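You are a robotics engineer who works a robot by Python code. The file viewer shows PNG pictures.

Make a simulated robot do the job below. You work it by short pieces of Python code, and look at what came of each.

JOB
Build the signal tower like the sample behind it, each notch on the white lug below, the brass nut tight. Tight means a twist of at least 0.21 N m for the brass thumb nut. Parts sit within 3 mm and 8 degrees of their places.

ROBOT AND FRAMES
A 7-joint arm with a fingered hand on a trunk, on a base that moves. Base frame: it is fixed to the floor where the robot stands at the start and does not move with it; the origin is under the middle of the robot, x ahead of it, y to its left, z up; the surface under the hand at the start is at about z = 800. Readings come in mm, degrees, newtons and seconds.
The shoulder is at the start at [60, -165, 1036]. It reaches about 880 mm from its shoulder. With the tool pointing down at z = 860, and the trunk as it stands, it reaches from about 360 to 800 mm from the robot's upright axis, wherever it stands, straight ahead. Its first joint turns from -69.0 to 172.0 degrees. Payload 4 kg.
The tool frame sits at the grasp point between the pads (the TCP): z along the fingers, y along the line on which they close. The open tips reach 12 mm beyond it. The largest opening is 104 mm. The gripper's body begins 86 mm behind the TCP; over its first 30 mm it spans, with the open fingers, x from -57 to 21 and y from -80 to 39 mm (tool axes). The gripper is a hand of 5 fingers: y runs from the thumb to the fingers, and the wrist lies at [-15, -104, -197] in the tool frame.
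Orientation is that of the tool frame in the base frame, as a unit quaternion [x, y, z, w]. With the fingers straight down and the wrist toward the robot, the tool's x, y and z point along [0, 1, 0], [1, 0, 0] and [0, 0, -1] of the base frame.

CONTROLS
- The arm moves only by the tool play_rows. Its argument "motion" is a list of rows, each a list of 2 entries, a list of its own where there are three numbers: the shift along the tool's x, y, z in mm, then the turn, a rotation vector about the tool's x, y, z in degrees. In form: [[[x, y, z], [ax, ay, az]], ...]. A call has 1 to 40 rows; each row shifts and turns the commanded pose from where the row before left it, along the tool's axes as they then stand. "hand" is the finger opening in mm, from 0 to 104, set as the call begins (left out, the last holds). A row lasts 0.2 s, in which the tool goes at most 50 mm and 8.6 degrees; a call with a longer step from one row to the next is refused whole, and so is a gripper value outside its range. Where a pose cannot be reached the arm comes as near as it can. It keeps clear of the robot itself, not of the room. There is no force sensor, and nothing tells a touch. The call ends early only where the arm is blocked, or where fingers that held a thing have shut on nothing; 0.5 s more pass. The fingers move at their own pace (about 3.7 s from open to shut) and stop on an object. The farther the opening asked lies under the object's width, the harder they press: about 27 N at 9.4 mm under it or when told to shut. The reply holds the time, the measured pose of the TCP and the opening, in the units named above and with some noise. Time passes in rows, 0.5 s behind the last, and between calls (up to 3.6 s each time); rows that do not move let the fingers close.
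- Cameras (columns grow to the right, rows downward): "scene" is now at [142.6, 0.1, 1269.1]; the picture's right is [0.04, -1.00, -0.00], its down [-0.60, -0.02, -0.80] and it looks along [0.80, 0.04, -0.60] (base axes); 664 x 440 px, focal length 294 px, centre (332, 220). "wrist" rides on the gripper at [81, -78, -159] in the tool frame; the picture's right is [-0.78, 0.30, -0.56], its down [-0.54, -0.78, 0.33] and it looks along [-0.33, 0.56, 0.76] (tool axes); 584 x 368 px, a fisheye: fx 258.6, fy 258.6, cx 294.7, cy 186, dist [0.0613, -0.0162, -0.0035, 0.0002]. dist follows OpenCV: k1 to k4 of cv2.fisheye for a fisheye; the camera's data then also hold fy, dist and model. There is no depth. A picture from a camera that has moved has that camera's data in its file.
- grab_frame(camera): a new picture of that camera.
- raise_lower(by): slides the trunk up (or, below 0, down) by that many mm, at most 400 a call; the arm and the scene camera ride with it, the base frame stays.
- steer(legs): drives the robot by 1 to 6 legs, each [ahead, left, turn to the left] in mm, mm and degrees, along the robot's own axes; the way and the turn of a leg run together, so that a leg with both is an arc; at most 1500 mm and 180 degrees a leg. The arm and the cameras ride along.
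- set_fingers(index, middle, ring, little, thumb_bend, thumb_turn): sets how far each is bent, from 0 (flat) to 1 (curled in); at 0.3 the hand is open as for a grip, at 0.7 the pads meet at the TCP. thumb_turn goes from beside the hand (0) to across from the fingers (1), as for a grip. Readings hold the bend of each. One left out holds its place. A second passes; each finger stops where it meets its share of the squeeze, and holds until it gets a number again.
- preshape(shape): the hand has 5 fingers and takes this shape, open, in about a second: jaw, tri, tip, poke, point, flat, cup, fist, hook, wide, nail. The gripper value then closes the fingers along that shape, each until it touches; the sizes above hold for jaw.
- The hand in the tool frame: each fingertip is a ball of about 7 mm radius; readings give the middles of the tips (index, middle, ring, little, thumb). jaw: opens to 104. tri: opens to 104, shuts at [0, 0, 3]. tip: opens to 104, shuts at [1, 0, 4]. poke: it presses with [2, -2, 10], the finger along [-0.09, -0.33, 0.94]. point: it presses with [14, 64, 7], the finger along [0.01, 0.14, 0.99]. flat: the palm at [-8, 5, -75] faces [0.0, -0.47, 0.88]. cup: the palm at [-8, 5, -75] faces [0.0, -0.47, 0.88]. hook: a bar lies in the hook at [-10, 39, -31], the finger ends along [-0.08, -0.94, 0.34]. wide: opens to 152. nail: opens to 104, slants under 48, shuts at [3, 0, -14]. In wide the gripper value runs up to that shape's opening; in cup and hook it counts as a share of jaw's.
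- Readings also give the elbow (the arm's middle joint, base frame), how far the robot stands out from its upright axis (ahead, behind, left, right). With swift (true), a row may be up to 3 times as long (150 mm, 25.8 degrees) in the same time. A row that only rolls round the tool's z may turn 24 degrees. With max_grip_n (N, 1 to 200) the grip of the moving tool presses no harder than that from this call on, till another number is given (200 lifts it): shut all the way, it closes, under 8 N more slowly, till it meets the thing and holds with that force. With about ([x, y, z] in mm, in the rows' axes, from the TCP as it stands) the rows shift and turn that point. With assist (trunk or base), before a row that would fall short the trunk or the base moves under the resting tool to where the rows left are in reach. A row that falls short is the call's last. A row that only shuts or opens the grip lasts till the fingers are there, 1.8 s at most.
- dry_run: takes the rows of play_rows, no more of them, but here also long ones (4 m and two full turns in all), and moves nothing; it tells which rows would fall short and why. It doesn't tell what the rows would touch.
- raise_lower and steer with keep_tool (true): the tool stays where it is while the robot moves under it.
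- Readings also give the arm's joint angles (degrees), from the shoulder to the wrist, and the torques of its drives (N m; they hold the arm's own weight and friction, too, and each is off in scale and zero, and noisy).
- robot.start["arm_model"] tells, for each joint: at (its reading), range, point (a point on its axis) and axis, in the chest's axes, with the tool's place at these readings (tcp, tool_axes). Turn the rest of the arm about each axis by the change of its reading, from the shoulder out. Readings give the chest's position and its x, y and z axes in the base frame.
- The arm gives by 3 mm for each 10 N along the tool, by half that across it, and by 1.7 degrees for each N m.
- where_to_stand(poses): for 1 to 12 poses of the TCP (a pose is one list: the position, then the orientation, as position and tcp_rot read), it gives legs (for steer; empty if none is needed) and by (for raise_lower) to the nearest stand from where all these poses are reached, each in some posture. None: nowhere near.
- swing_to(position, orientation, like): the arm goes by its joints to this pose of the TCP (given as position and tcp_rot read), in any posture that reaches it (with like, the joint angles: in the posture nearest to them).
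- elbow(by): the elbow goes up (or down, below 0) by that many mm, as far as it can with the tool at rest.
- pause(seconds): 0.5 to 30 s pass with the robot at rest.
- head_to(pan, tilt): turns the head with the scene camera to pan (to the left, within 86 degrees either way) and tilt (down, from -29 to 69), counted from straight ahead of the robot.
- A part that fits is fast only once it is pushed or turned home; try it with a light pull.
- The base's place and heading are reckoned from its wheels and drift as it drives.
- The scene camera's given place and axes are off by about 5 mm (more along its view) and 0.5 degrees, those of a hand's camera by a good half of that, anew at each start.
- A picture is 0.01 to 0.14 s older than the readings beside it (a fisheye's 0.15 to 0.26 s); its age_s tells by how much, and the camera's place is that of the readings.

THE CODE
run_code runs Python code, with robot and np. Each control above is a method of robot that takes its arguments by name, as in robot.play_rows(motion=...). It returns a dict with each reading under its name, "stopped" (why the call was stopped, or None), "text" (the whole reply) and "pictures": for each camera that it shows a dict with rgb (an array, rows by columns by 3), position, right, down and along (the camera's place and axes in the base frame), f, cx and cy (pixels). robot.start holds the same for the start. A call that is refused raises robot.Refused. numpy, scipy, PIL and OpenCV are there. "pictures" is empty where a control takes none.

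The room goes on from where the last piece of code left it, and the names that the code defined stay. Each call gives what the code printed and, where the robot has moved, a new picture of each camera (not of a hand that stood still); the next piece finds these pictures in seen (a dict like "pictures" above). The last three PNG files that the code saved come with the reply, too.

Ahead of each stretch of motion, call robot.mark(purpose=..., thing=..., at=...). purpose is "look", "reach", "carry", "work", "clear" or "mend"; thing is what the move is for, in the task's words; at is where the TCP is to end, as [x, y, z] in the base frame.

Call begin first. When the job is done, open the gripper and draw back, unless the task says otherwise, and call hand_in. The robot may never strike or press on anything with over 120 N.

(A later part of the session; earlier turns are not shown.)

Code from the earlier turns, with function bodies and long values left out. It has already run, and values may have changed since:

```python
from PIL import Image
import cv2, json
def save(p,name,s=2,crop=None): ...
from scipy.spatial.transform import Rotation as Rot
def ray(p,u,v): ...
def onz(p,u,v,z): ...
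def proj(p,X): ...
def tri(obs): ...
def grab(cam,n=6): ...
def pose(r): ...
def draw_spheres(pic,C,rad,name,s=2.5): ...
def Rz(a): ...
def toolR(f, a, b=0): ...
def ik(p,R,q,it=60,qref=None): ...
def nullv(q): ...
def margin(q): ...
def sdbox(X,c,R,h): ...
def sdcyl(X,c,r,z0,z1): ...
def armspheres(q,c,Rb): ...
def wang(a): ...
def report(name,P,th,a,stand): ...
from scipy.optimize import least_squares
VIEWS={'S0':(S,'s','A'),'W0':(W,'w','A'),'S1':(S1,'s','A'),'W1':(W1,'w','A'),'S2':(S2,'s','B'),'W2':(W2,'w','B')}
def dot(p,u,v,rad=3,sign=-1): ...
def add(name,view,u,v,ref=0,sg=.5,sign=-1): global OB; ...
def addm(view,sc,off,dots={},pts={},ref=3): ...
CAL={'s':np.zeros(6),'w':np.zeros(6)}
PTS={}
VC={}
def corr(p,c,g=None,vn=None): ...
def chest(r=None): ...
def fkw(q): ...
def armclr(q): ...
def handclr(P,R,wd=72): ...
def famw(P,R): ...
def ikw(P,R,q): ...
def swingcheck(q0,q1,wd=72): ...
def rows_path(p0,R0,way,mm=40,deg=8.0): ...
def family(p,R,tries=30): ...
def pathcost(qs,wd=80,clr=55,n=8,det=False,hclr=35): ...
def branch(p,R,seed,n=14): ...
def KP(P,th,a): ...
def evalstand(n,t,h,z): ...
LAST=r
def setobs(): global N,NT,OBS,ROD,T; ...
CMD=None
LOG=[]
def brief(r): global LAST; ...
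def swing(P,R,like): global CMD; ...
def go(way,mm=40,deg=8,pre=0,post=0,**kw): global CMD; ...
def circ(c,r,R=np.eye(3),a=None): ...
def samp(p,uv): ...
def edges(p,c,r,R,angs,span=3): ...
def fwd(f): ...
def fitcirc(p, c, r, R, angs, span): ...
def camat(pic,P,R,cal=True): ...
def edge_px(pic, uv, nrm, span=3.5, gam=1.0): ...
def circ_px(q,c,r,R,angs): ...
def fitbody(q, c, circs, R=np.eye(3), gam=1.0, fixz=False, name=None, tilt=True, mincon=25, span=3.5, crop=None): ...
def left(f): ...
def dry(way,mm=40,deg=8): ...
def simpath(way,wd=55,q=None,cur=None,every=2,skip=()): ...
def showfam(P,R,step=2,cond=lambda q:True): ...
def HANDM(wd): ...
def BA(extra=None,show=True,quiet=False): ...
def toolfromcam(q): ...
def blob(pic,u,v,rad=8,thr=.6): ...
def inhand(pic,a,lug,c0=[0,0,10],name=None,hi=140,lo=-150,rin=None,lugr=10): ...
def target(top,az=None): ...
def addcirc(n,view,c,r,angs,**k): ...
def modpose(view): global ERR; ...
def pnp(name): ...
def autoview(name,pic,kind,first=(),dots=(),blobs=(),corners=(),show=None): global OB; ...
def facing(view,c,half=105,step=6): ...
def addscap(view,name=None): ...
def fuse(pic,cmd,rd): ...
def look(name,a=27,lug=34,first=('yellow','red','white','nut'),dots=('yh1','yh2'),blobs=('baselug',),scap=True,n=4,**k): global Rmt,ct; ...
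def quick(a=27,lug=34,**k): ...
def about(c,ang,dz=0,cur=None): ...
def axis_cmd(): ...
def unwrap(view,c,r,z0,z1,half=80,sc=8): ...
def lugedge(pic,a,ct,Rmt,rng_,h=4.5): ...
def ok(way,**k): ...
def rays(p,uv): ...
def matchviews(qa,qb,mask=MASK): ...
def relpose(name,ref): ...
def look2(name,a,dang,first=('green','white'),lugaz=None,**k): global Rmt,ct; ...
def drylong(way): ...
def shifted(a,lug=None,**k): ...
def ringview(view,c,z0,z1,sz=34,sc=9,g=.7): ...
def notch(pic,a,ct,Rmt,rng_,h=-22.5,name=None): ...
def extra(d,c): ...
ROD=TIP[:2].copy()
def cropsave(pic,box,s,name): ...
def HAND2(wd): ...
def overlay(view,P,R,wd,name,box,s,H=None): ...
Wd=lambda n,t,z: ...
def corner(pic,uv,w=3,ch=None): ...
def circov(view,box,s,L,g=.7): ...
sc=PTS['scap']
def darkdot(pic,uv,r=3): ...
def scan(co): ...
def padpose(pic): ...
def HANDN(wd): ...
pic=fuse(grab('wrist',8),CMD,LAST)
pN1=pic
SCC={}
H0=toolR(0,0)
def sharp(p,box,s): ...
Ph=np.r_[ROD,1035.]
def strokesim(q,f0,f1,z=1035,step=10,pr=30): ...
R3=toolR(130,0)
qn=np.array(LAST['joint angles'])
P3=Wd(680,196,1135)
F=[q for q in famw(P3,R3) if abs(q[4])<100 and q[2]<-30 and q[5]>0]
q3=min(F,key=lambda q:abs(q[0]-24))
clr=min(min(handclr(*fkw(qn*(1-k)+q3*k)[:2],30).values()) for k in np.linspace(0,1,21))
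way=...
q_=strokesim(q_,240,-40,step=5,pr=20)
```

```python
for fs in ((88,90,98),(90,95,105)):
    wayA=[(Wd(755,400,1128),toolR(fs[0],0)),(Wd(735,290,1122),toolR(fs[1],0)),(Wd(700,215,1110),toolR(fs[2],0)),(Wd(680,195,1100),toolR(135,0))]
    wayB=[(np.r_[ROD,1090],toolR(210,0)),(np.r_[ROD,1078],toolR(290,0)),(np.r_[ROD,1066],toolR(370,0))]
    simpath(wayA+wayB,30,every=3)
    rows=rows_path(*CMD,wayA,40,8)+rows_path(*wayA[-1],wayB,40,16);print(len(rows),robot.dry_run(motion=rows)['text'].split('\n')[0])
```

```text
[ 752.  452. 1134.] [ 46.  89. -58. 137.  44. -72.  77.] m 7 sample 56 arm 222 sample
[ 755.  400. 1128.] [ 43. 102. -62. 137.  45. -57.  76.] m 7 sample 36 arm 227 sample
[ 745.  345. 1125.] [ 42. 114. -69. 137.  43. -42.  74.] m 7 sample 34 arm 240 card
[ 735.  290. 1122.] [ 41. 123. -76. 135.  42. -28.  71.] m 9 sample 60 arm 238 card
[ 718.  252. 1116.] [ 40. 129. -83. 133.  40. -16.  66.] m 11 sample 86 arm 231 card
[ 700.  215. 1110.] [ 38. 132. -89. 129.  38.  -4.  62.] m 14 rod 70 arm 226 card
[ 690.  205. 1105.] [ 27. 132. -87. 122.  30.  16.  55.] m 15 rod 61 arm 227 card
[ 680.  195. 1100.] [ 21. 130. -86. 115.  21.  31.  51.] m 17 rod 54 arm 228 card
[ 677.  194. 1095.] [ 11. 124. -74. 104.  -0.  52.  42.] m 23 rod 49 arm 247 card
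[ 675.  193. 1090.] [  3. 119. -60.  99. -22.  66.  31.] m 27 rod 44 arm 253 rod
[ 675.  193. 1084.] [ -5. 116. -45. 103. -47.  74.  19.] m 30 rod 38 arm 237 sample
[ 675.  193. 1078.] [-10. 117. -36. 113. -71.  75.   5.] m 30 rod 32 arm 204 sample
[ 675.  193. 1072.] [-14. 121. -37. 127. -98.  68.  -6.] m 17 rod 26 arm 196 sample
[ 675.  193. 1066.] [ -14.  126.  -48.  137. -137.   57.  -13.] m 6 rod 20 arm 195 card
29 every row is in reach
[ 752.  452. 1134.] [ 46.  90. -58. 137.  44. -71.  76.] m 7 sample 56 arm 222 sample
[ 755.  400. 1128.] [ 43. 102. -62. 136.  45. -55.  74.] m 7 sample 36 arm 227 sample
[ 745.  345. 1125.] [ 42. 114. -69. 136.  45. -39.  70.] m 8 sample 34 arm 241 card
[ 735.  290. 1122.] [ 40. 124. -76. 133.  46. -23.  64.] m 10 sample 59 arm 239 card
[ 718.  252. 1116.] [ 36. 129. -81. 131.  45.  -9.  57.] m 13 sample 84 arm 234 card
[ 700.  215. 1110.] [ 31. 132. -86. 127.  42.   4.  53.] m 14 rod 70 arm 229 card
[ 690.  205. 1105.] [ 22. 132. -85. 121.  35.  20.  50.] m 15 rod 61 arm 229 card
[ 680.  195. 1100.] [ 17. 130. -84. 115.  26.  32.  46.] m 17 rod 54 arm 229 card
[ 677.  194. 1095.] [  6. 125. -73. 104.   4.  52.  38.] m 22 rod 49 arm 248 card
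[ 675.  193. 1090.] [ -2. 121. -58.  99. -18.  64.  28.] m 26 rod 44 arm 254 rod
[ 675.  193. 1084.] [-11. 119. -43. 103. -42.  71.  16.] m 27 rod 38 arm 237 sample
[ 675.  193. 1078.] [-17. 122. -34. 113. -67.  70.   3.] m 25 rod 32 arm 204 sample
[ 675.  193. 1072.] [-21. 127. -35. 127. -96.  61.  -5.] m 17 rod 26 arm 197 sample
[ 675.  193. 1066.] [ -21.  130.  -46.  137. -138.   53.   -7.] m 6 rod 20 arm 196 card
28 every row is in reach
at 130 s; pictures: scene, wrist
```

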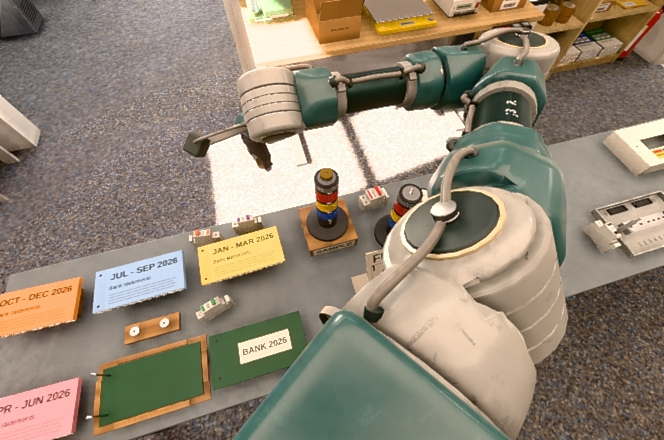

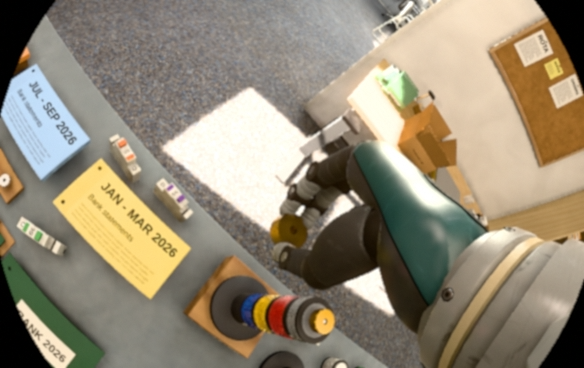

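```python
wayA=[(Wd(755,400,1130),toolR(86,0)),(Wd(735,290,1124),toolR(88,0)),(Wd(700,215,1115),toolR(97,0)),(Wd(680,195,1110),toolR(128,0))]
go(wayA,post=1)
pN2=fuse(grab('wrist',10),CMD,LAST);sN2=grab('scene',12)
Image.fromarray(np.hstack([circov(pN2,(264,200,324,260),12,[],.8),sharp(pN2,(264,200,324,260),12)])).save('a.png')
autoview('S39',sN2,'s',('yh1','yh2'),dots=('sample',));u0=(proj(VC['S39'],CMD[0])-20).astype(int)
Image.fromarray(circov(sN2,(*u0,*(u0+40)),24,[],.8)).save('b.png');print(LAST["joints allow a turn about the tool's z of"])
```

```text
t 134.0 stopped None pos [ 707.9   -2.  1109.4] err [ 0.5 -0.5 -0.6] rot err [0.0, 0.0, -0.1] w 19.3
  q [ 22.1 132.4 -86.5 118.9  25.   26.6  51.8] m 14 arm 235 card tips [[8.8, 15.9, 4.8], [-8.2, 15.0, 4.2], [1.3, -17.8, 2.6]] tq [1.31, 13.15, 2.5, -2.78, 0.18, 0.48, 0.17] chest [361.3, 382.6, 1386.8]
S39 {'yh1': [0.1, -0.1], 'yh2': [-0.1, 0.1], 'sample': [-0.2, -0.1]}
[170.0, -360.0]
at 134 s; pictures: scene, wrist, a.png, b.png
```

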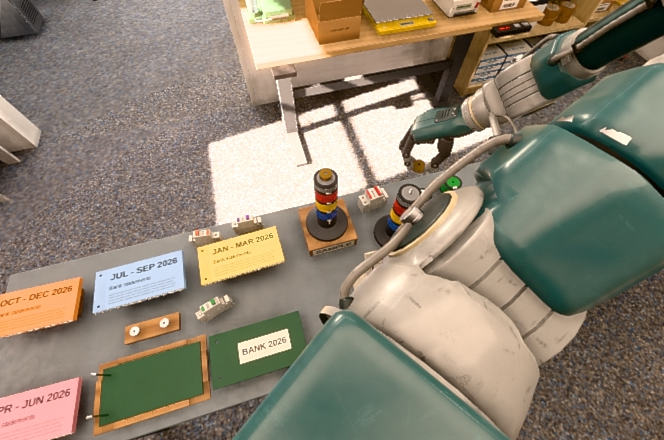

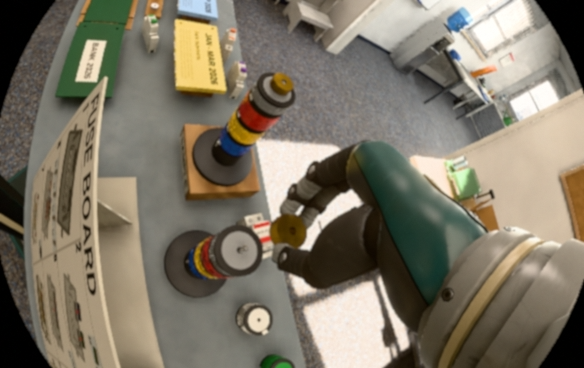

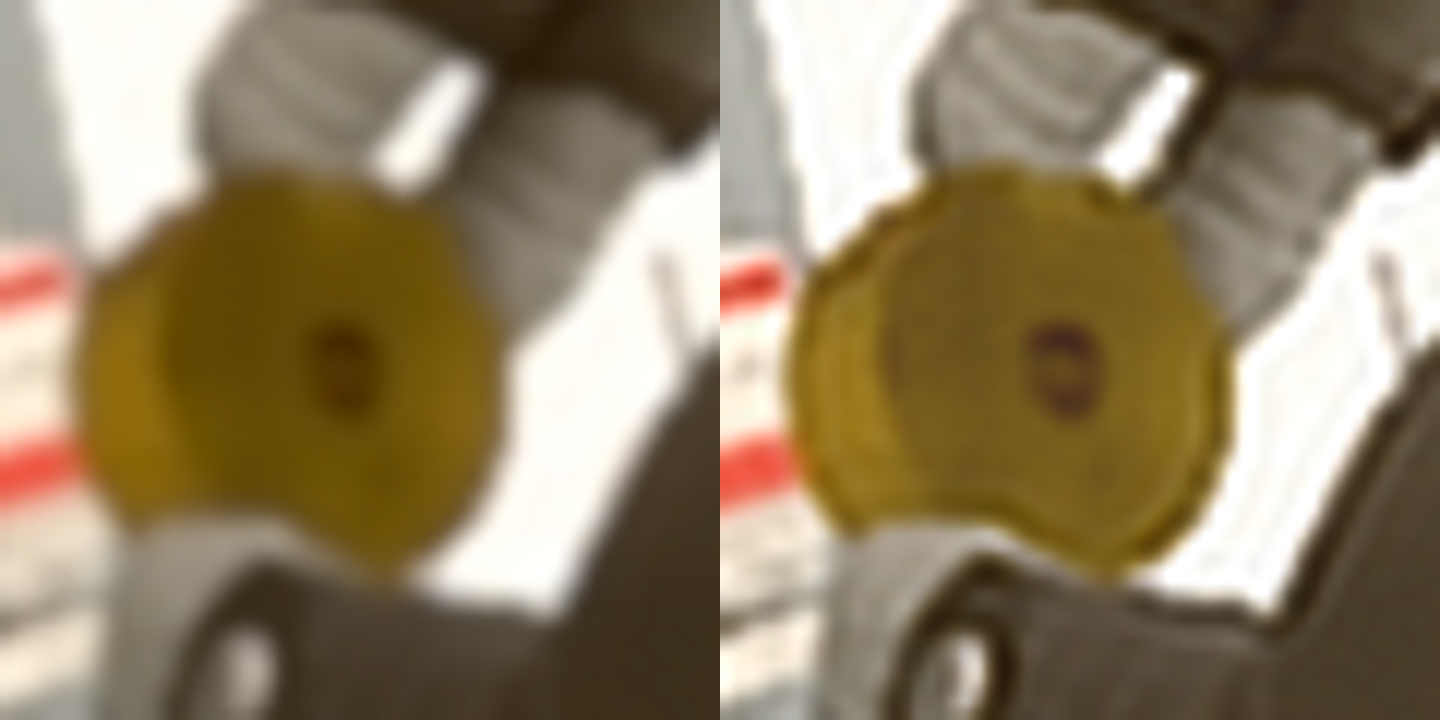

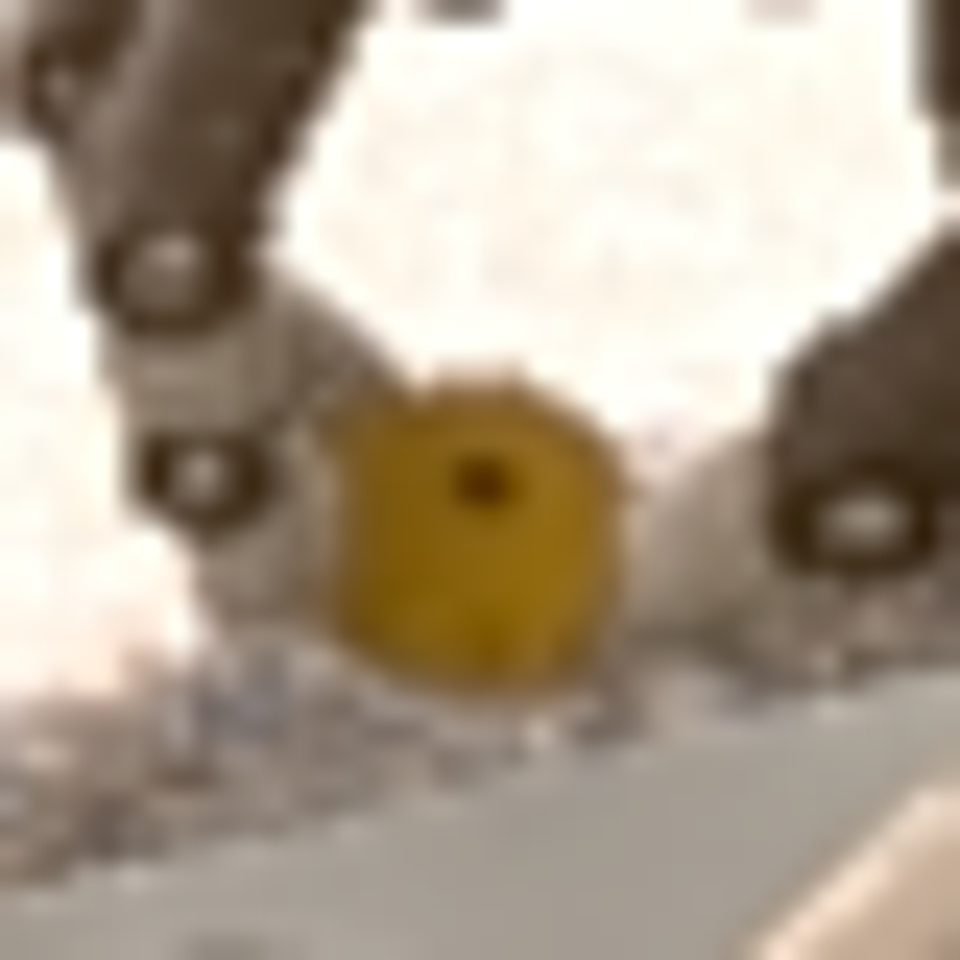

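```python
PTS['captop']=np.r_[ROD+[-.2,-.3],1010.1]
autoview('W39',pN2,'w',('white','yh1','yh2'));addcirc('disc','W39',PTS['disc'],60,np.r_[100:250:6]);addscap('W39');print(pnp('W39'))
cw_,_=fitbody(VC['W39'],PTS['captop'],[(0,20.82,np.r_[0:360:6])],tilt=False)
cw_,_=fitbody(VC['W39'],PTS['captop'],[(0,20.82,np.r_[0:360:6])],tilt=False,fixz=True)
addscap('S39');print(pnp('S39'))
cs_,_=fitbody(VC['S39'],PTS['captop'],[(0,20.82,np.r_[-70:130:6])],tilt=False,fixz=True,span=2)
Pt,Rt=toolfromcam(VC['W39']);print('true-cmd',Pt-CMD[0])
uh=darkdot(pN2,(292.7,231),5);us=darkdot(sN2,u0+[480/24,485/24],2)
qs=dict(VC['S39']);qs['position']=qs['position']+(cw_-cs_)
for s_ in (VC['S39'],qs):
    X,e=tri([(VC['W39'],*uh),(s_,*us)]);print(uh,'hole in tool',(Rt.T@(X-Pt)).round(2).tolist(),e)
def nutfit(pic,rN=14.3,hN=10.5,z0=0.,name=None,sig=(1.,6.)):
    qh=camat(pic,np.zeros(3),H0);uh=darkdot(pic,(293,231),5);c0=onz(qh,*uh,z0)
    arcs=[(0,rN,np.r_[5:70:4]),(0,rN,np.r_[135:225:4]),(-hN,rN,np.r_[-35:75:4]),(0,2.8,np.r_[0:360:20])]
    x=np.zeros(5);body=lambda x:(c0+x[:3],Rot.from_rotvec(np.radians(np.r_[x[3:5],0])).as_matrix())
    for it in range(4):
        cc,RR=body(x);E=[]
        for dz,r_,an in arcs:
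            uv,n=circ_px(qh,cc+dz*RR[:,2],r_,RR,an);off,con=edge_px(qh,uv,n,3. if r_>5 else 2.2,1.0);m=con>12;E.append((uv[m]+off[m,None]*n[m],n[m],an[m]))
        def res(x):
            cc,RR=body(x);return np.r_[np.concatenate([((e-proj(qh,circ(cc+dz*RR[:,2],r_,RR,an)))*n).sum(1) for (dz,r_,_),(e,n,an) in zip(arcs,E)]),x[2]/sig[0],x[3:]/sig[1]*.3]
        x=least_squares(res,x,loss='soft_l1',f_scale=.4).x
    cc,RR=body(x);print('nut top in tool',(H0.T@cc).round(2).tolist(),'lean toward tool x,y',np.degrees(H0.T@RR[:,2])[:2].round(1).tolist(),'bottom',(H0.T@(cc-16*RR[:,2])).round(2).tolist(),'rms %.2f'%np.sqrt(np.mean(res(x)**2)),uh.round(2).tolist())
    if name:
        box=(266,206,316,256);s=16;im=circov(qh,box,s,[],.7)
        for (dz,r_,_),(e,n,an) in zip(arcs,E):
            cv2.polylines(im,[((proj(qh,circ(cc+dz*RR[:,2],r_,RR))-box[:2])*s).astype(np.int32)],True,(0,255,0),1)
            for pt in e: cv2.circle(im,tuple(((pt-box[:2])*s).astype(int).tolist()),2,(255,0,255),-1)
        Image.fromarray(im).save(name)
    return H0.T@cc,H0.T@RR
nutfit(pN1,name='a.png');nutfit(pN2,name='b.png');nutfit(pN1,14,11);nutfit(pN2,14,11);
v='W39';q_=VC[v];d=q_['position']-sc;a0=np.degrees(np.arctan2(d[1],d[0]))
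c_,_=fitbody(q_,sc,[(0,20.82,a0+np.r_[-100:101:5])],fixz=True,tilt=False);SCC[v]=c_
ims=[]
for v in ('W31','W39'):
    c_=SCC[v];u1=(proj(VC[v],c_+[0,0,10])-22).astype(int);ims.append(circov(v,(*u1,*(u1+44)),14,[(c_+[0,0,5],14,(0,255,255)),(c_+[0,0,16],14,(255,0,255))],.8))
Image.fromarray(np.hstack(ims)).save('c.png')
```

```text
W39 {'white': [-0.0, 0.1], 'yh1': [-0.0, 0.1], 'yh2': [-0.0, -0.2]}
centre [701.52, -2.43, 804.04] axis lean deg [0.0, 0.0] scale 1.24 [(25, 0.0, 0.03)]
centre [814.77, 161.47, 1055.59] axis lean deg [0.0, 0.0] scale 0.47 [(36, 0.01, 0.06)]
{'white': [-0.0, 0.2], 'yh1': [-0.1, 0.1], 'yh2': [-0.1, -0.2], 'disc': [0.0, -0.1], 'scap': [0.1, 0.1]}
centre [701.52, -1.78, 1010.21] axis lean deg [0.0, 0.0]  [(60, 0.0, 0.04)]
centre [701.56, -1.79, 1010.1] axis lean deg [0.0, 0.0] scale 0.04 [(60, 0.0, 0.04)]
centre [815.36, 160.6, 1055.59] axis lean deg [0.0, 0.0] scale 0.04 [(36, -0.01, 0.07)]
{'yh1': [0.1, -0.1], 'yh2': [-0.1, 0.1], 'sample': [-0.2, -0.3], 'scap': [-0.0, 0.1]}
centre [701.61, -2.14, 1010.1] axis lean deg [0.0, 0.0] scale 1.06 [(34, 0.01, 0.08)]
true-cmd [-1.  -0.6 -1.6]
[292.6 230.2] hole in tool [-0.4, 2.09, 1.03] [0.8 0.8]
[292.6 230.2] hole in tool [-0.56, 2.26, 1.47] [0.7 0.7]
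nut top in tool [-0.47, 1.64, 1.11] lean toward tool x,y [-2.3, 3.1] bottom [0.18, 0.78, 17.07] rms 0.49 [294.15, 230.38]
nut top in tool [-0.04, 0.92, 1.21] lean toward tool x,y [-4.3, -0.0] bottom [1.18, 0.93, 17.16] rms 0.55 [292.56, 230.15]
nut top in tool [-0.07, 1.24, 0.32] lean toward tool x,y [-1.1, 2.6] bottom [0.23, 0.51, 16.3] rms 0.41 [294.15, 230.38]
nut top in tool [0.29, 0.8, 0.74] lean toward tool x,y [-2.5, 0.1] bottom [0.98, 0.77, 16.72] rms 0.44 [292.56, 230.15]
centre [814.73, 160.92, 1055.54] axis lean deg [0.0, 0.0] scale 0.12 [(41, 0.02, 0.07)]
at 134 s; pictures: a.png, b.png, c.png
```

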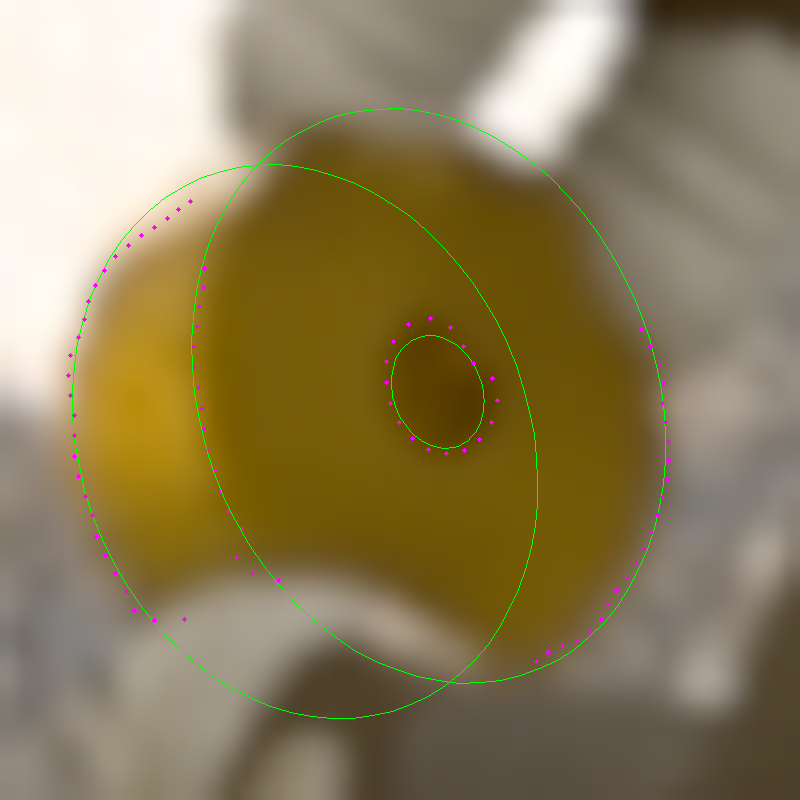

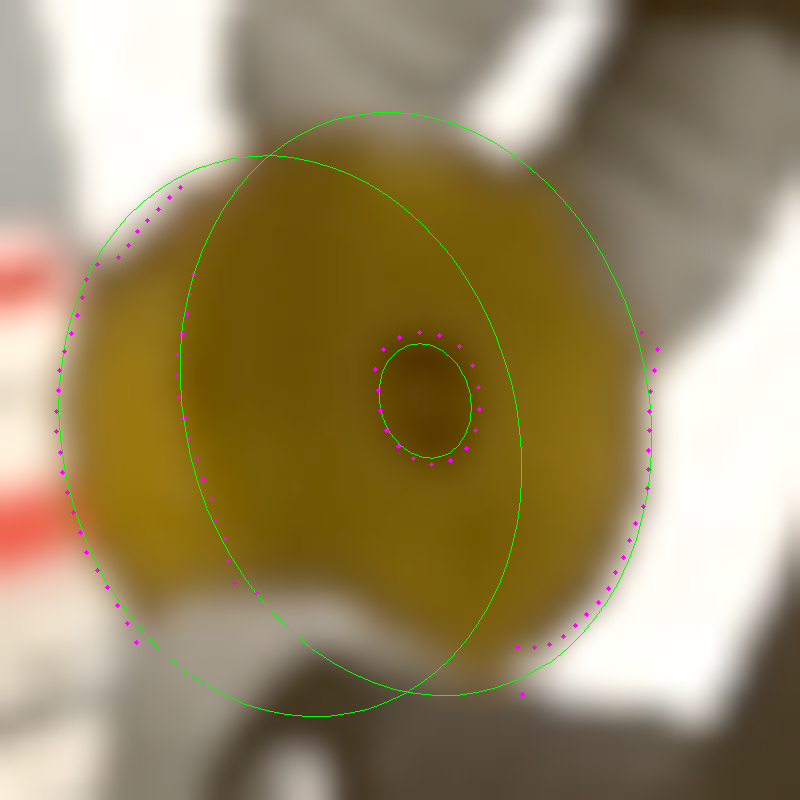

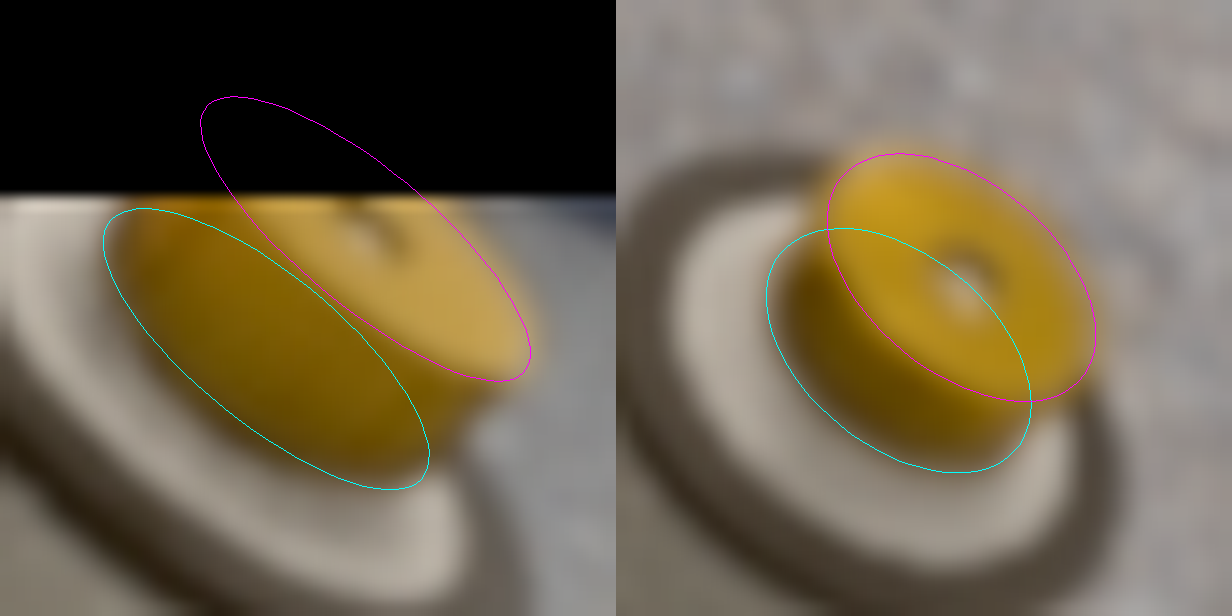

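```python
ROD2=np.array([701.7,-2.1]);TIP2=np.r_[ROD2,1025.6]
cn=np.array([0.1,1.2,1.0]);ln=np.radians([-2.2,0.5])
def nuttarget(bottom,f_,err):
    ax=np.r_[ln,-1];ax/=np.linalg.norm(ax);Rq=Rot.align_vectors([[0,0,-1]],[ax])[0].as_matrix();Rw=toolR(f_,0)@Rq
    return np.array(bottom)+[0,0,16]-Rw@cn-err,Rw
tg=nuttarget(TIP2+[0,0,4.5],150,np.array([-.3,0,-1.2]));print(tg[0],tg[1]@np.r_[ln,-1])
go([(tg[0],tg[1],18)],post=1)
def nutlook(name,capang=None):
    global pic,spic
    pic=fuse(grab('wrist',8),CMD,LAST);spic=grab('scene',8)
    autoview(name,pic,'w',('white',));return pic
nutlook('W40');save(pic,'c.png',3);nutfit(pic,14,11,-.7,name='a.png')
autoview('S40',spic,'s',('yh1','yh2'),dots=('sample',));addscap('S40');pnp('S40');u0=(proj(VC['S40'],TIP2)-22).astype(int)
Image.fromarray(circov('S40',(*u0,*(u0+44)),22,[(TIP2,2.5,(0,255,0)),(PTS['captop'],20.8,(0,255,0)),(TIP2+[0,0,20.5],2.5,(255,0,255))],.8)).save('b.png')
```

```text
[ 701.4   -3.2 1048.3] [-0.  0.  1.]
t 135.8 stopped None pos [ 703.1   -3.6 1048.2] err [ 1.7 -0.4 -0.1] rot err [0.16, 0.27, 0.09] w 18.0
  q [ 21.2 120.6 -88.2 109.1  14.2  34.7  40.1] m 26 arm 186 card tips [[7.5, 15.8, 3.7], [-8.6, 15.0, 4.0], [1.3, -17.8, 2.6]] tq [1.61, 14.59, 2.84, -2.53, 0.17, 0.71, 0.21] chest [361.6, 382.3, 1386.8]
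W40 {'white': [-0.0, -0.0]}
nut top in tool [0.44, 0.87, 0.99] lean toward tool x,y [1.1, 1.4] bottom [0.15, 0.48, 16.98] rms 0.37 [292.46, 230.75]
S40 {'yh1': [0.2, -0.1], 'yh2': [-0.1, 0.2], 'sample': [-0.3, -0.2]}
centre [815.53, 160.81, 1055.59] axis lean deg [0.0, 0.0] scale 0.12 [(36, -0.01, 0.04)]
at 136 s; pictures: scene, wrist, c.png, a.png, b.png
```

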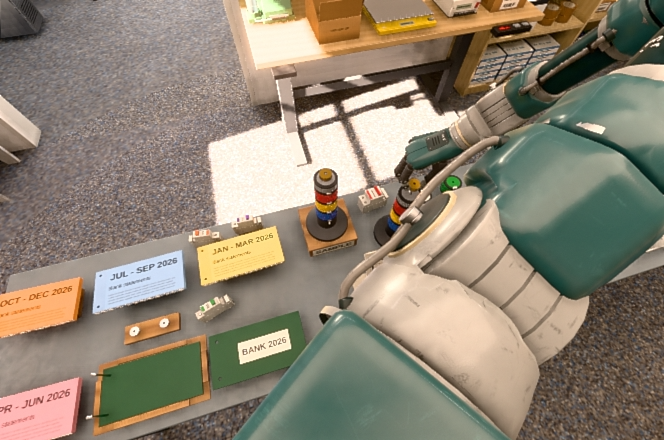

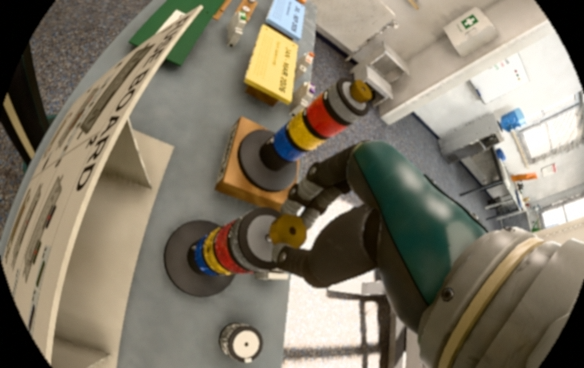

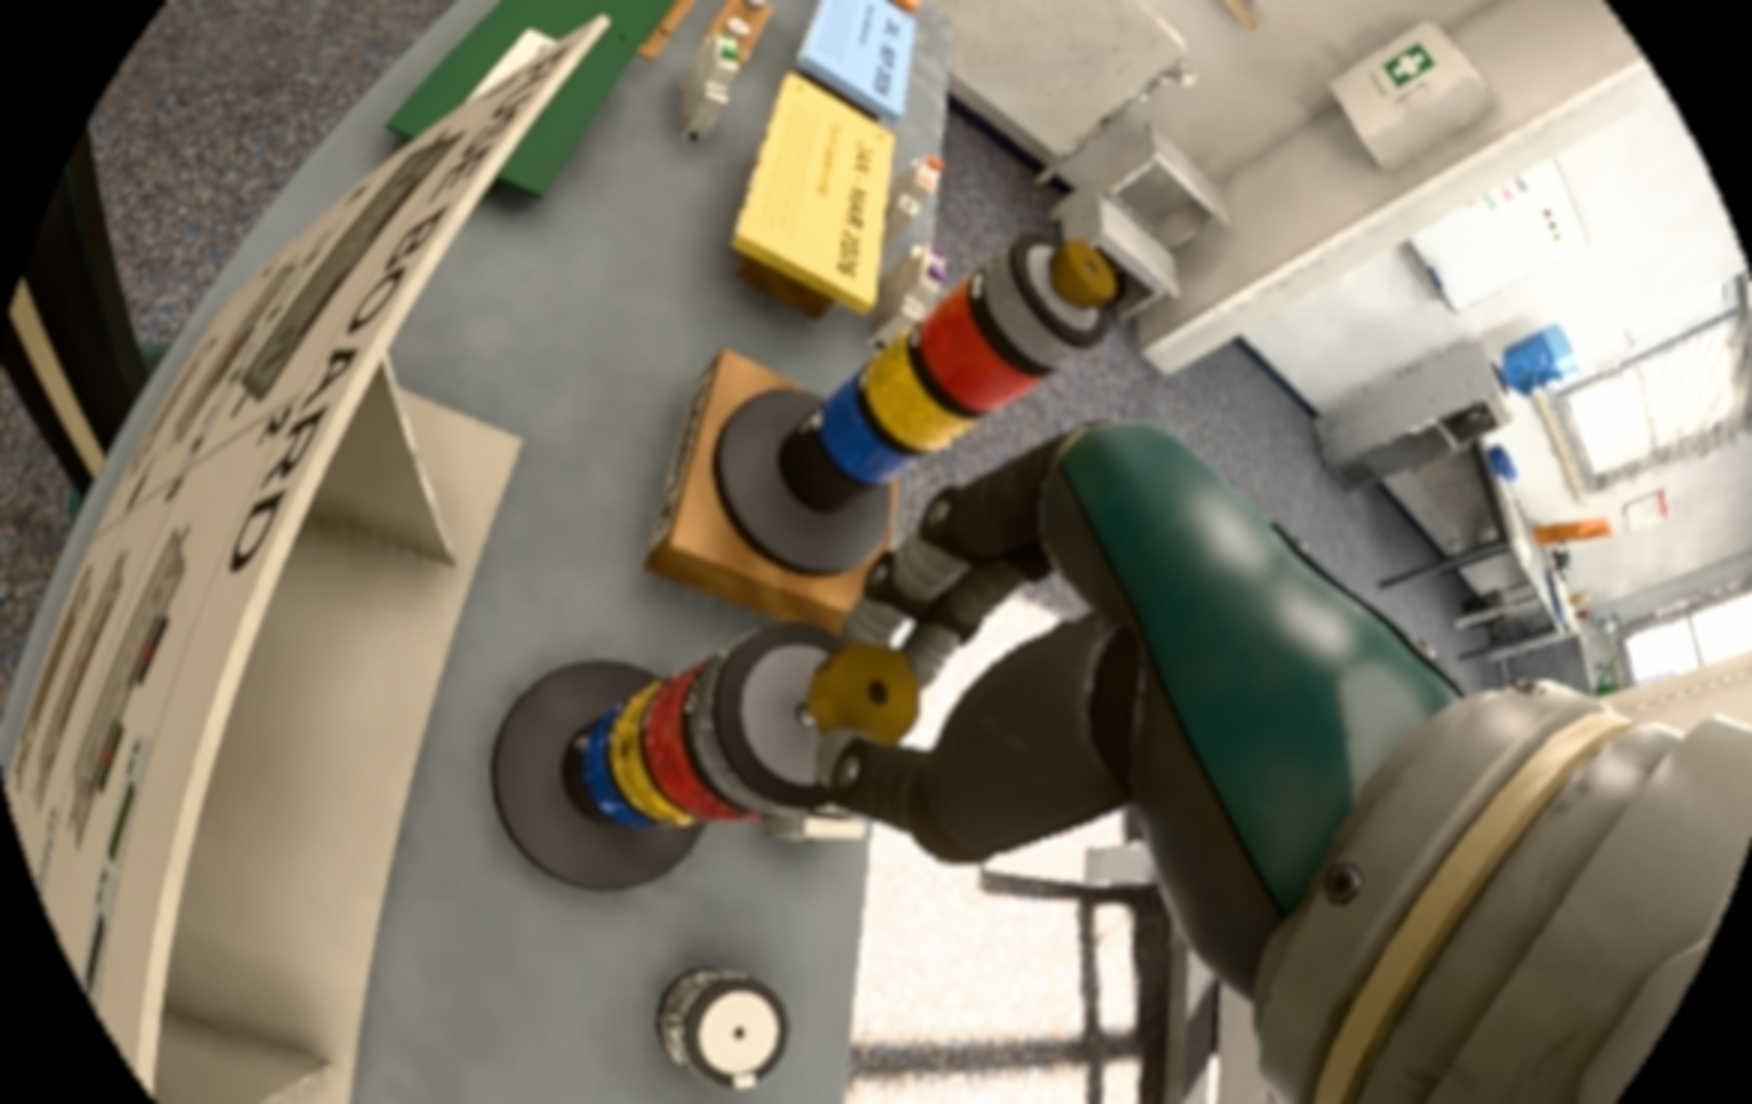

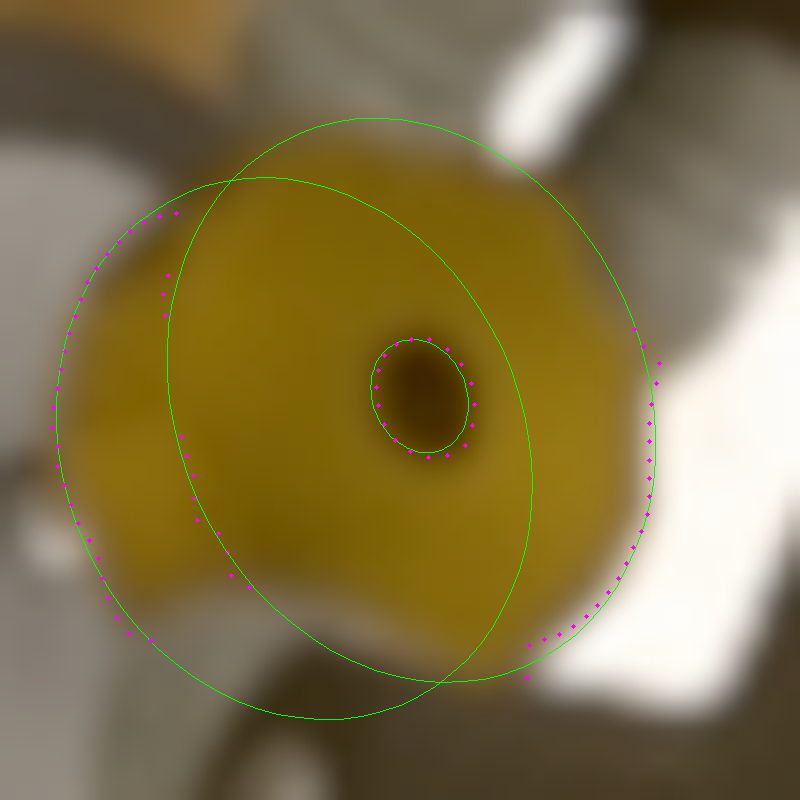

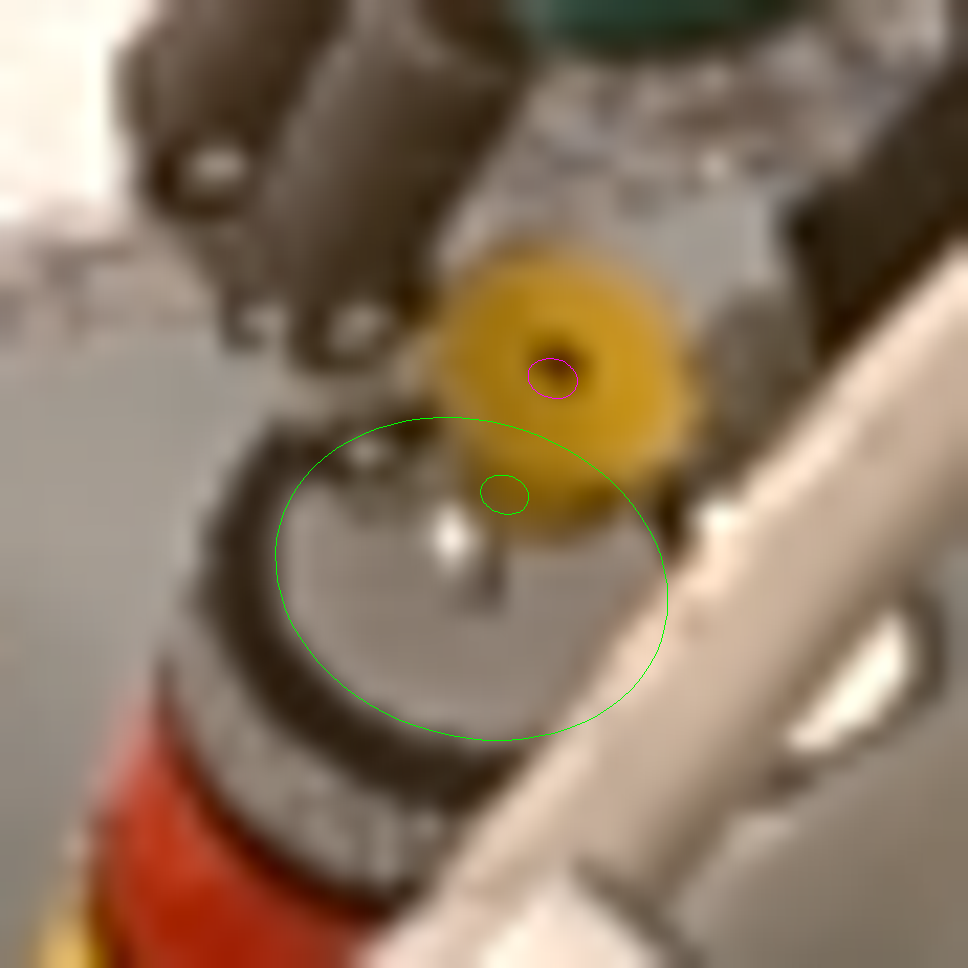

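```python
CT=np.r_[ROD2,1010.1]
def capref(v,ang,span=3.):
    c_,_=fitbody(VC[v],CT,[(0,20.82,ang)],tilt=False,fixz=True,span=span);q_=dict(VC[v]);q_['position']=q_['position']+(CT-c_);return q_
addcirc('disc','W40',PTS['disc'],60,np.r_[110:300:6]);addscap('W40');print(pnp('W40'))
Pt,Rt=toolfromcam(VC['W40']);print('true-cmd',Pt-CMD[0])
qw=capref('W40',np.r_[110:280:5]);qs=capref('S40',np.r_[40:165:6],2)
uh=darkdot(pic,(292.6,230.7),5);us=darkdot(spic,u0+[556/22,366/22],2)
X,e=tri([(qw,*uh),(qs,*us)]);print('hole-tip',(X-TIP2).round(2).tolist(),e)
Pt,Rt=toolfromcam(qw);print('in tool',(Rt.T@(X-Pt)).round(2).tolist(),'true-cmd',(Pt-CMD[0]).round(2).tolist())
for z in(1045,1046,1047):print(z,(onz(qw,*uh,z)-TIP2).round(2).tolist(),(onz(qs,*us,z)-TIP2).round(2).tolist())
ims=[]
for v,an in(('W31',np.r_[-10:240:6]),('W33',np.r_[0:360:6]),('W39',np.r_[0:360:6])):
    q_=capref(v,an);u1=(proj(q_,CT+[0,0,8])-14).astype(int);ims.append(circov(q_,(*u1,*(u1+28)),18,[(CT,3,(0,255,0)),(TIP2,2.5,(255,0,255))],1))
Image.fromarray(np.hstack(ims)).save('a.png')
```

```text
centre [700.62, -1.96, 804.04] axis lean deg [0.0, 0.0] scale 1.03 [(32, -0.0, 0.12)]
centre [816.08, 162.92, 1055.59] axis lean deg [0.0, 0.0] scale 0.43 [(36, 0.03, 0.09)]
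{'white': [-0.3, 0.1], 'disc': [0.2, -0.0], 'scap': [-0.1, 0.0]}
true-cmd [ 1.   0.3 -1.9]
centre [702.02, -1.72, 1010.1] axis lean deg [0.0, 0.0] scale -0.08 [(34, -0.0, 0.07)]
centre [701.35, -1.47, 1010.1] axis lean deg [0.0, 0.0] scale -1.71 [(20, -0.0, 0.06)]
hole-tip [0.74, -0.56, 20.9] [0.7 0.7]
in tool [0.07, 0.7, -0.12] true-cmd [0.7, -0.12, -1.92]
1045 [1.02, -0.16, 19.4] [2.12, -2.03, 19.4]
1046 [0.28, -0.34, 20.4] [1.68, -1.35, 20.4]
1047 [-0.47, -0.52, 21.4] [1.24, -0.67, 21.4]
centre [701.46, -1.87, 1010.1] axis lean deg [0.0, 0.0] scale -0.17 [(42, 0.01, 0.08)]
centre [701.74, -2.7, 1010.1] axis lean deg [0.0, 0.0] scale 0.07 [(60, 0.01, 0.05)]
centre [701.56, -1.78, 1010.1] axis lean deg [0.0, 0.0] scale 0.05 [(60, 0.0, 0.04)]
at 136 s; pictures: a.png
```

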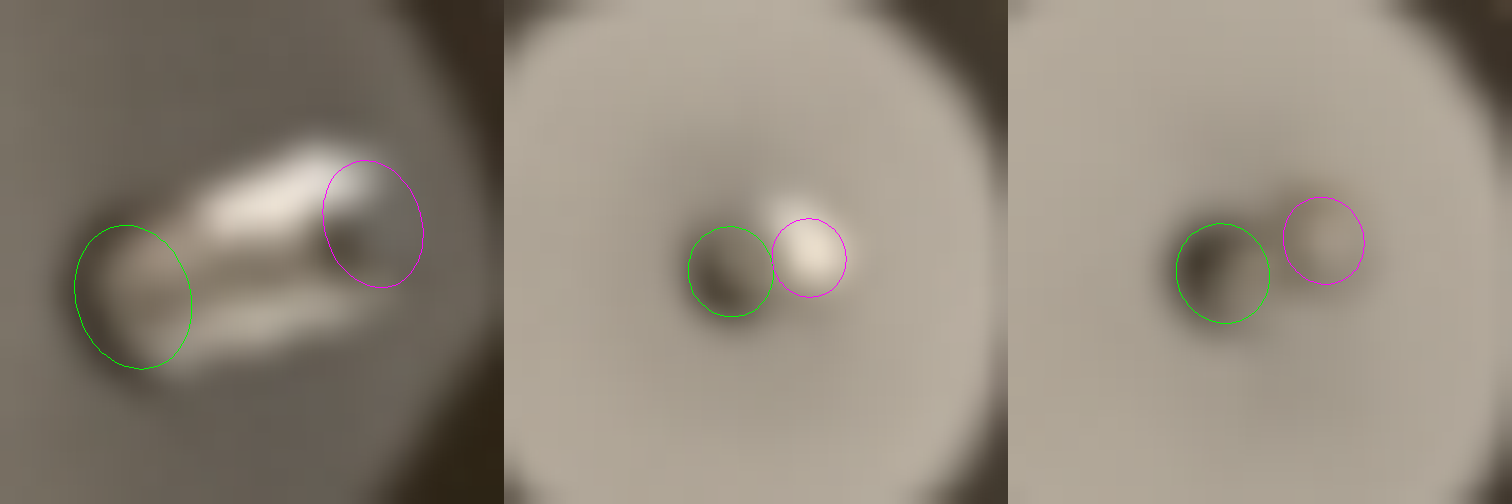

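```python
def nutstate(name,wang_=None,scene=True):
    global pic,spic,qw
    pic=fuse(grab('wrist',8),CMD,LAST);VIEWS[name]=(pic,'w','C');VC[name]=corr(pic,CAL['w'])
    d=VC[name]['position']-CT;a0=np.degrees(np.arctan2(d[1],d[0]))
    addcirc('disc',name,PTS['disc'],60,a0+np.r_[-80:95:6]);c_,_=fitbody(VC[name],CT,[(0,20.82,a0+(np.r_[-75:35:4] if wang_ is None else wang_))],tilt=False,fixz=True,span=3)
    add('captop',name,*proj(VC[name],c_),0,.2);PTS['captop']=CT;pnp(name);qw=VC[name]
    Pt,Rt=toolfromcam(qw);uh=darkdot(pic,(294,230.5),5);o,d=ray(qw,*uh);s_=((ROD2-o[:2])@d[:2])/(d[:2]@d[:2]);X=o+s_*d
    print('true-cmd',(Pt-CMD[0]).round(2).tolist(),'hole px',uh.round(2).tolist(),'if on axis: top z %.2f'%X[2],'side',(X[:2]-ROD2).round(2).tolist(),'in tool',(Rt.T@(X-Pt)).round(2).tolist())
    im=circov(qw,(240,190,330,280),10,[(CT,20.82,(0,255,0))],.75)
    if scene:
        spic=grab('scene',8);autoview('S',spic,'s',('yh1','yh2'),dots=('sample',));u1=(proj(VC['S'],TIP2)-22).astype(int)
        im=np.hstack([im,circov('S',(*u1,*(u1+45)),20,[(CT,20.82,(0,255,0)),(np.r_[ROD2,X[2]],2.5,(255,0,255))],.8)])
    Image.fromarray(im).save('a.png');return X
go([(CMD[0]+[-.9,.7,-2.5],CMD[1],3),(CMD[0]+[-.9,.7,-7.5],CMD[1],2.5)],post=1)
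nutstate('W41')
```

```text
t 137.0 stopped None pos [ 700.8   -2.5 1040.2] err [ 0.3 -0.  -0.6] rot err [0.27, 0.24, 0.1] w 18.0
  q [ 21.7 119.5 -89.2 108.7  14.6  34.1  39.2] m 27 arm 179 card tips [[7.5, 15.8, 3.7], [-8.6, 15.0, 4.0], [-0.3, -18.7, 3.1]] tq [1.18, 15.05, 2.52, -2.59, 0.05, 0.55, 0.21] chest [361.7, 382.5, 1386.8]
centre [700.52, -2.22, 804.04] axis lean deg [0.0, 0.0] scale 0.65 [(30, -0.01, 0.07)]
centre [701.48, -1.49, 1010.1] axis lean deg [0.0, 0.0] scale 0.23 [(28, 0.02, 0.06)]
true-cmd [0.66, -0.68, -0.61] hole px [293.06, 231.06] if on axis: top z 1039.51 side [0.1, -0.4] in tool [-0.15, 0.86, 0.68]
S {'yh1': [0.2, -0.1], 'yh2': [-0.1, 0.1], 'sample': [-0.2, -0.2]}
at 137 s; pictures: scene, wrist, a.png
```

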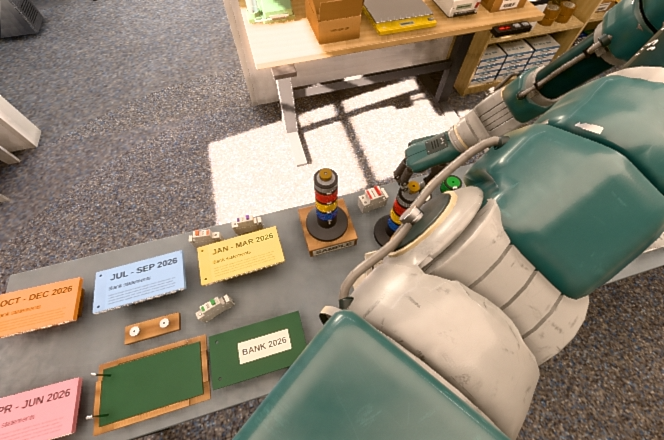

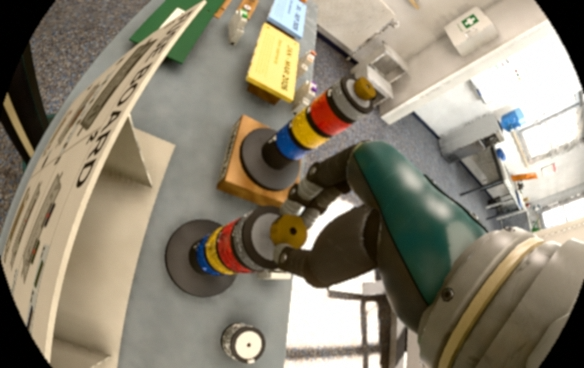

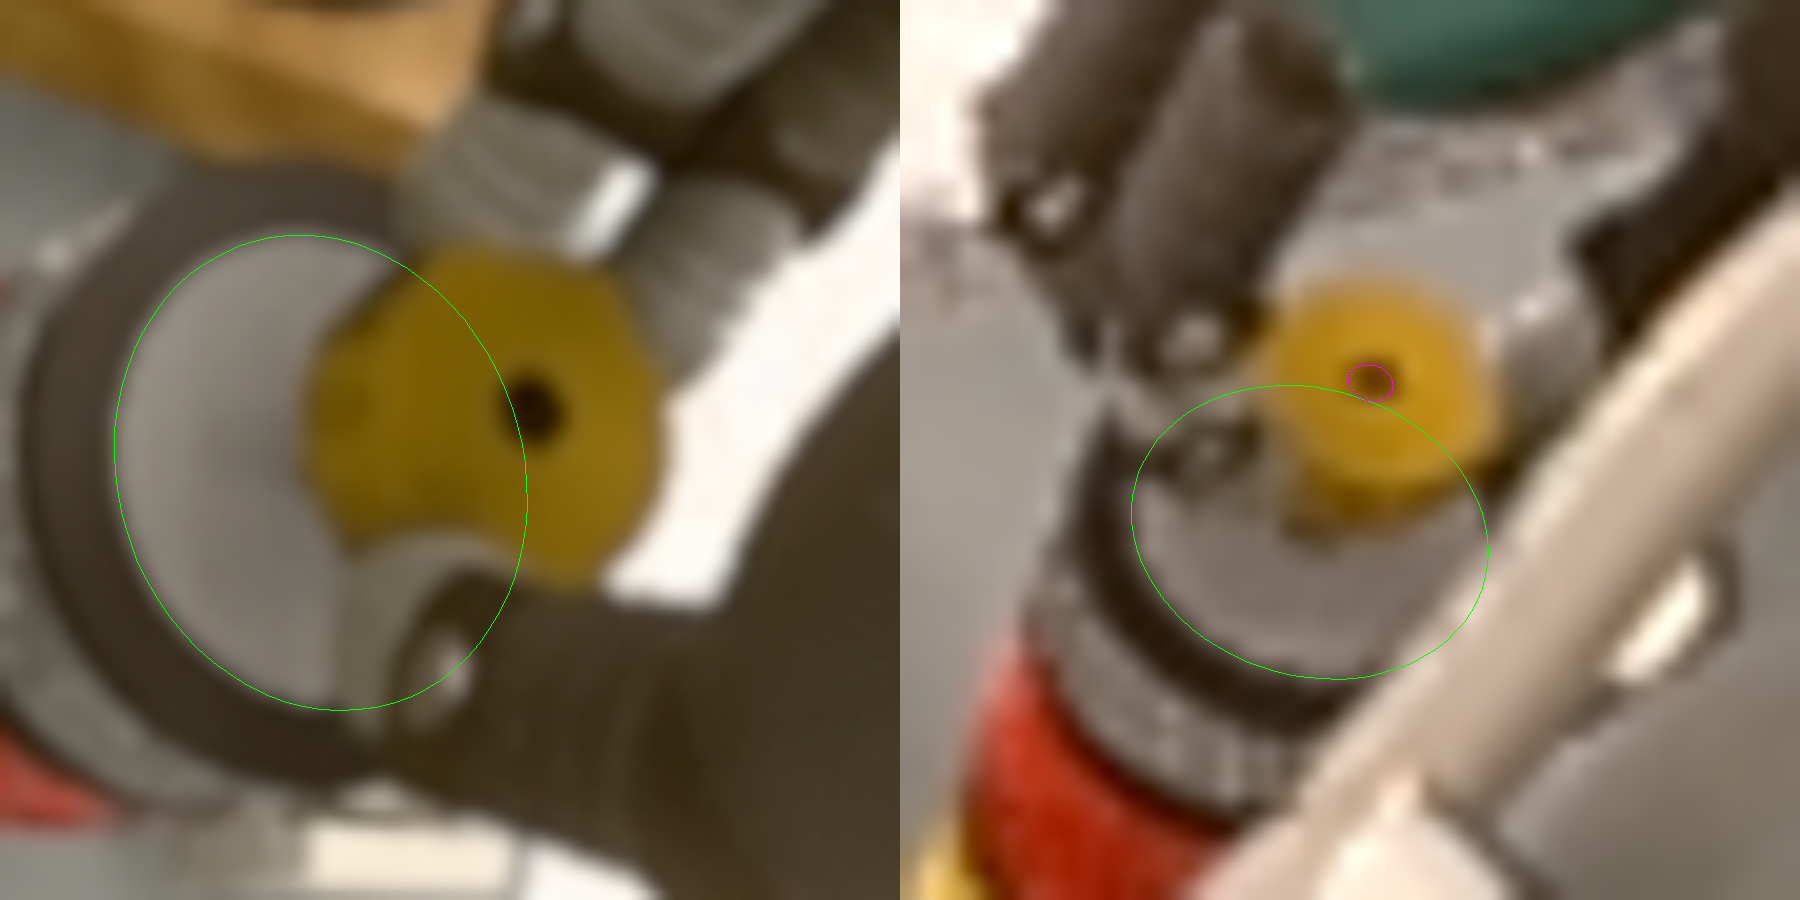

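```python
g=robot.grab_frame(camera='wrist');print([k for k in g])
g=robot.dry_run(motion=[[[0,0,1],[0,0,0]]]);print([k for k in g]);print(g['text'])
g=robot.dry_run(motion=[[[0,0,1],[0,0,0]]]);print(g.get('joint torques'),g.get('position'),g.get('time'))
print(len(LOG))
```

```text
['stopped', 'text', 'taken', 'pictures']
['stopped', 'text', 'every row is in reach', 'fingertips at the last pose, as now bent (base frame)', 'pictures']
every row is in reach
fingertips at the last pose, as now bent (base frame): [[702.0, 15.0, 1035.0], [716.0, 6.0, 1036.0], [717.0, -19.0, 1106.0], [728.0, -25.0, 1112.0], [692.0, -18.0, 1036.0]]
None None None
53
at 137 s; pictures: scene, wrist
```

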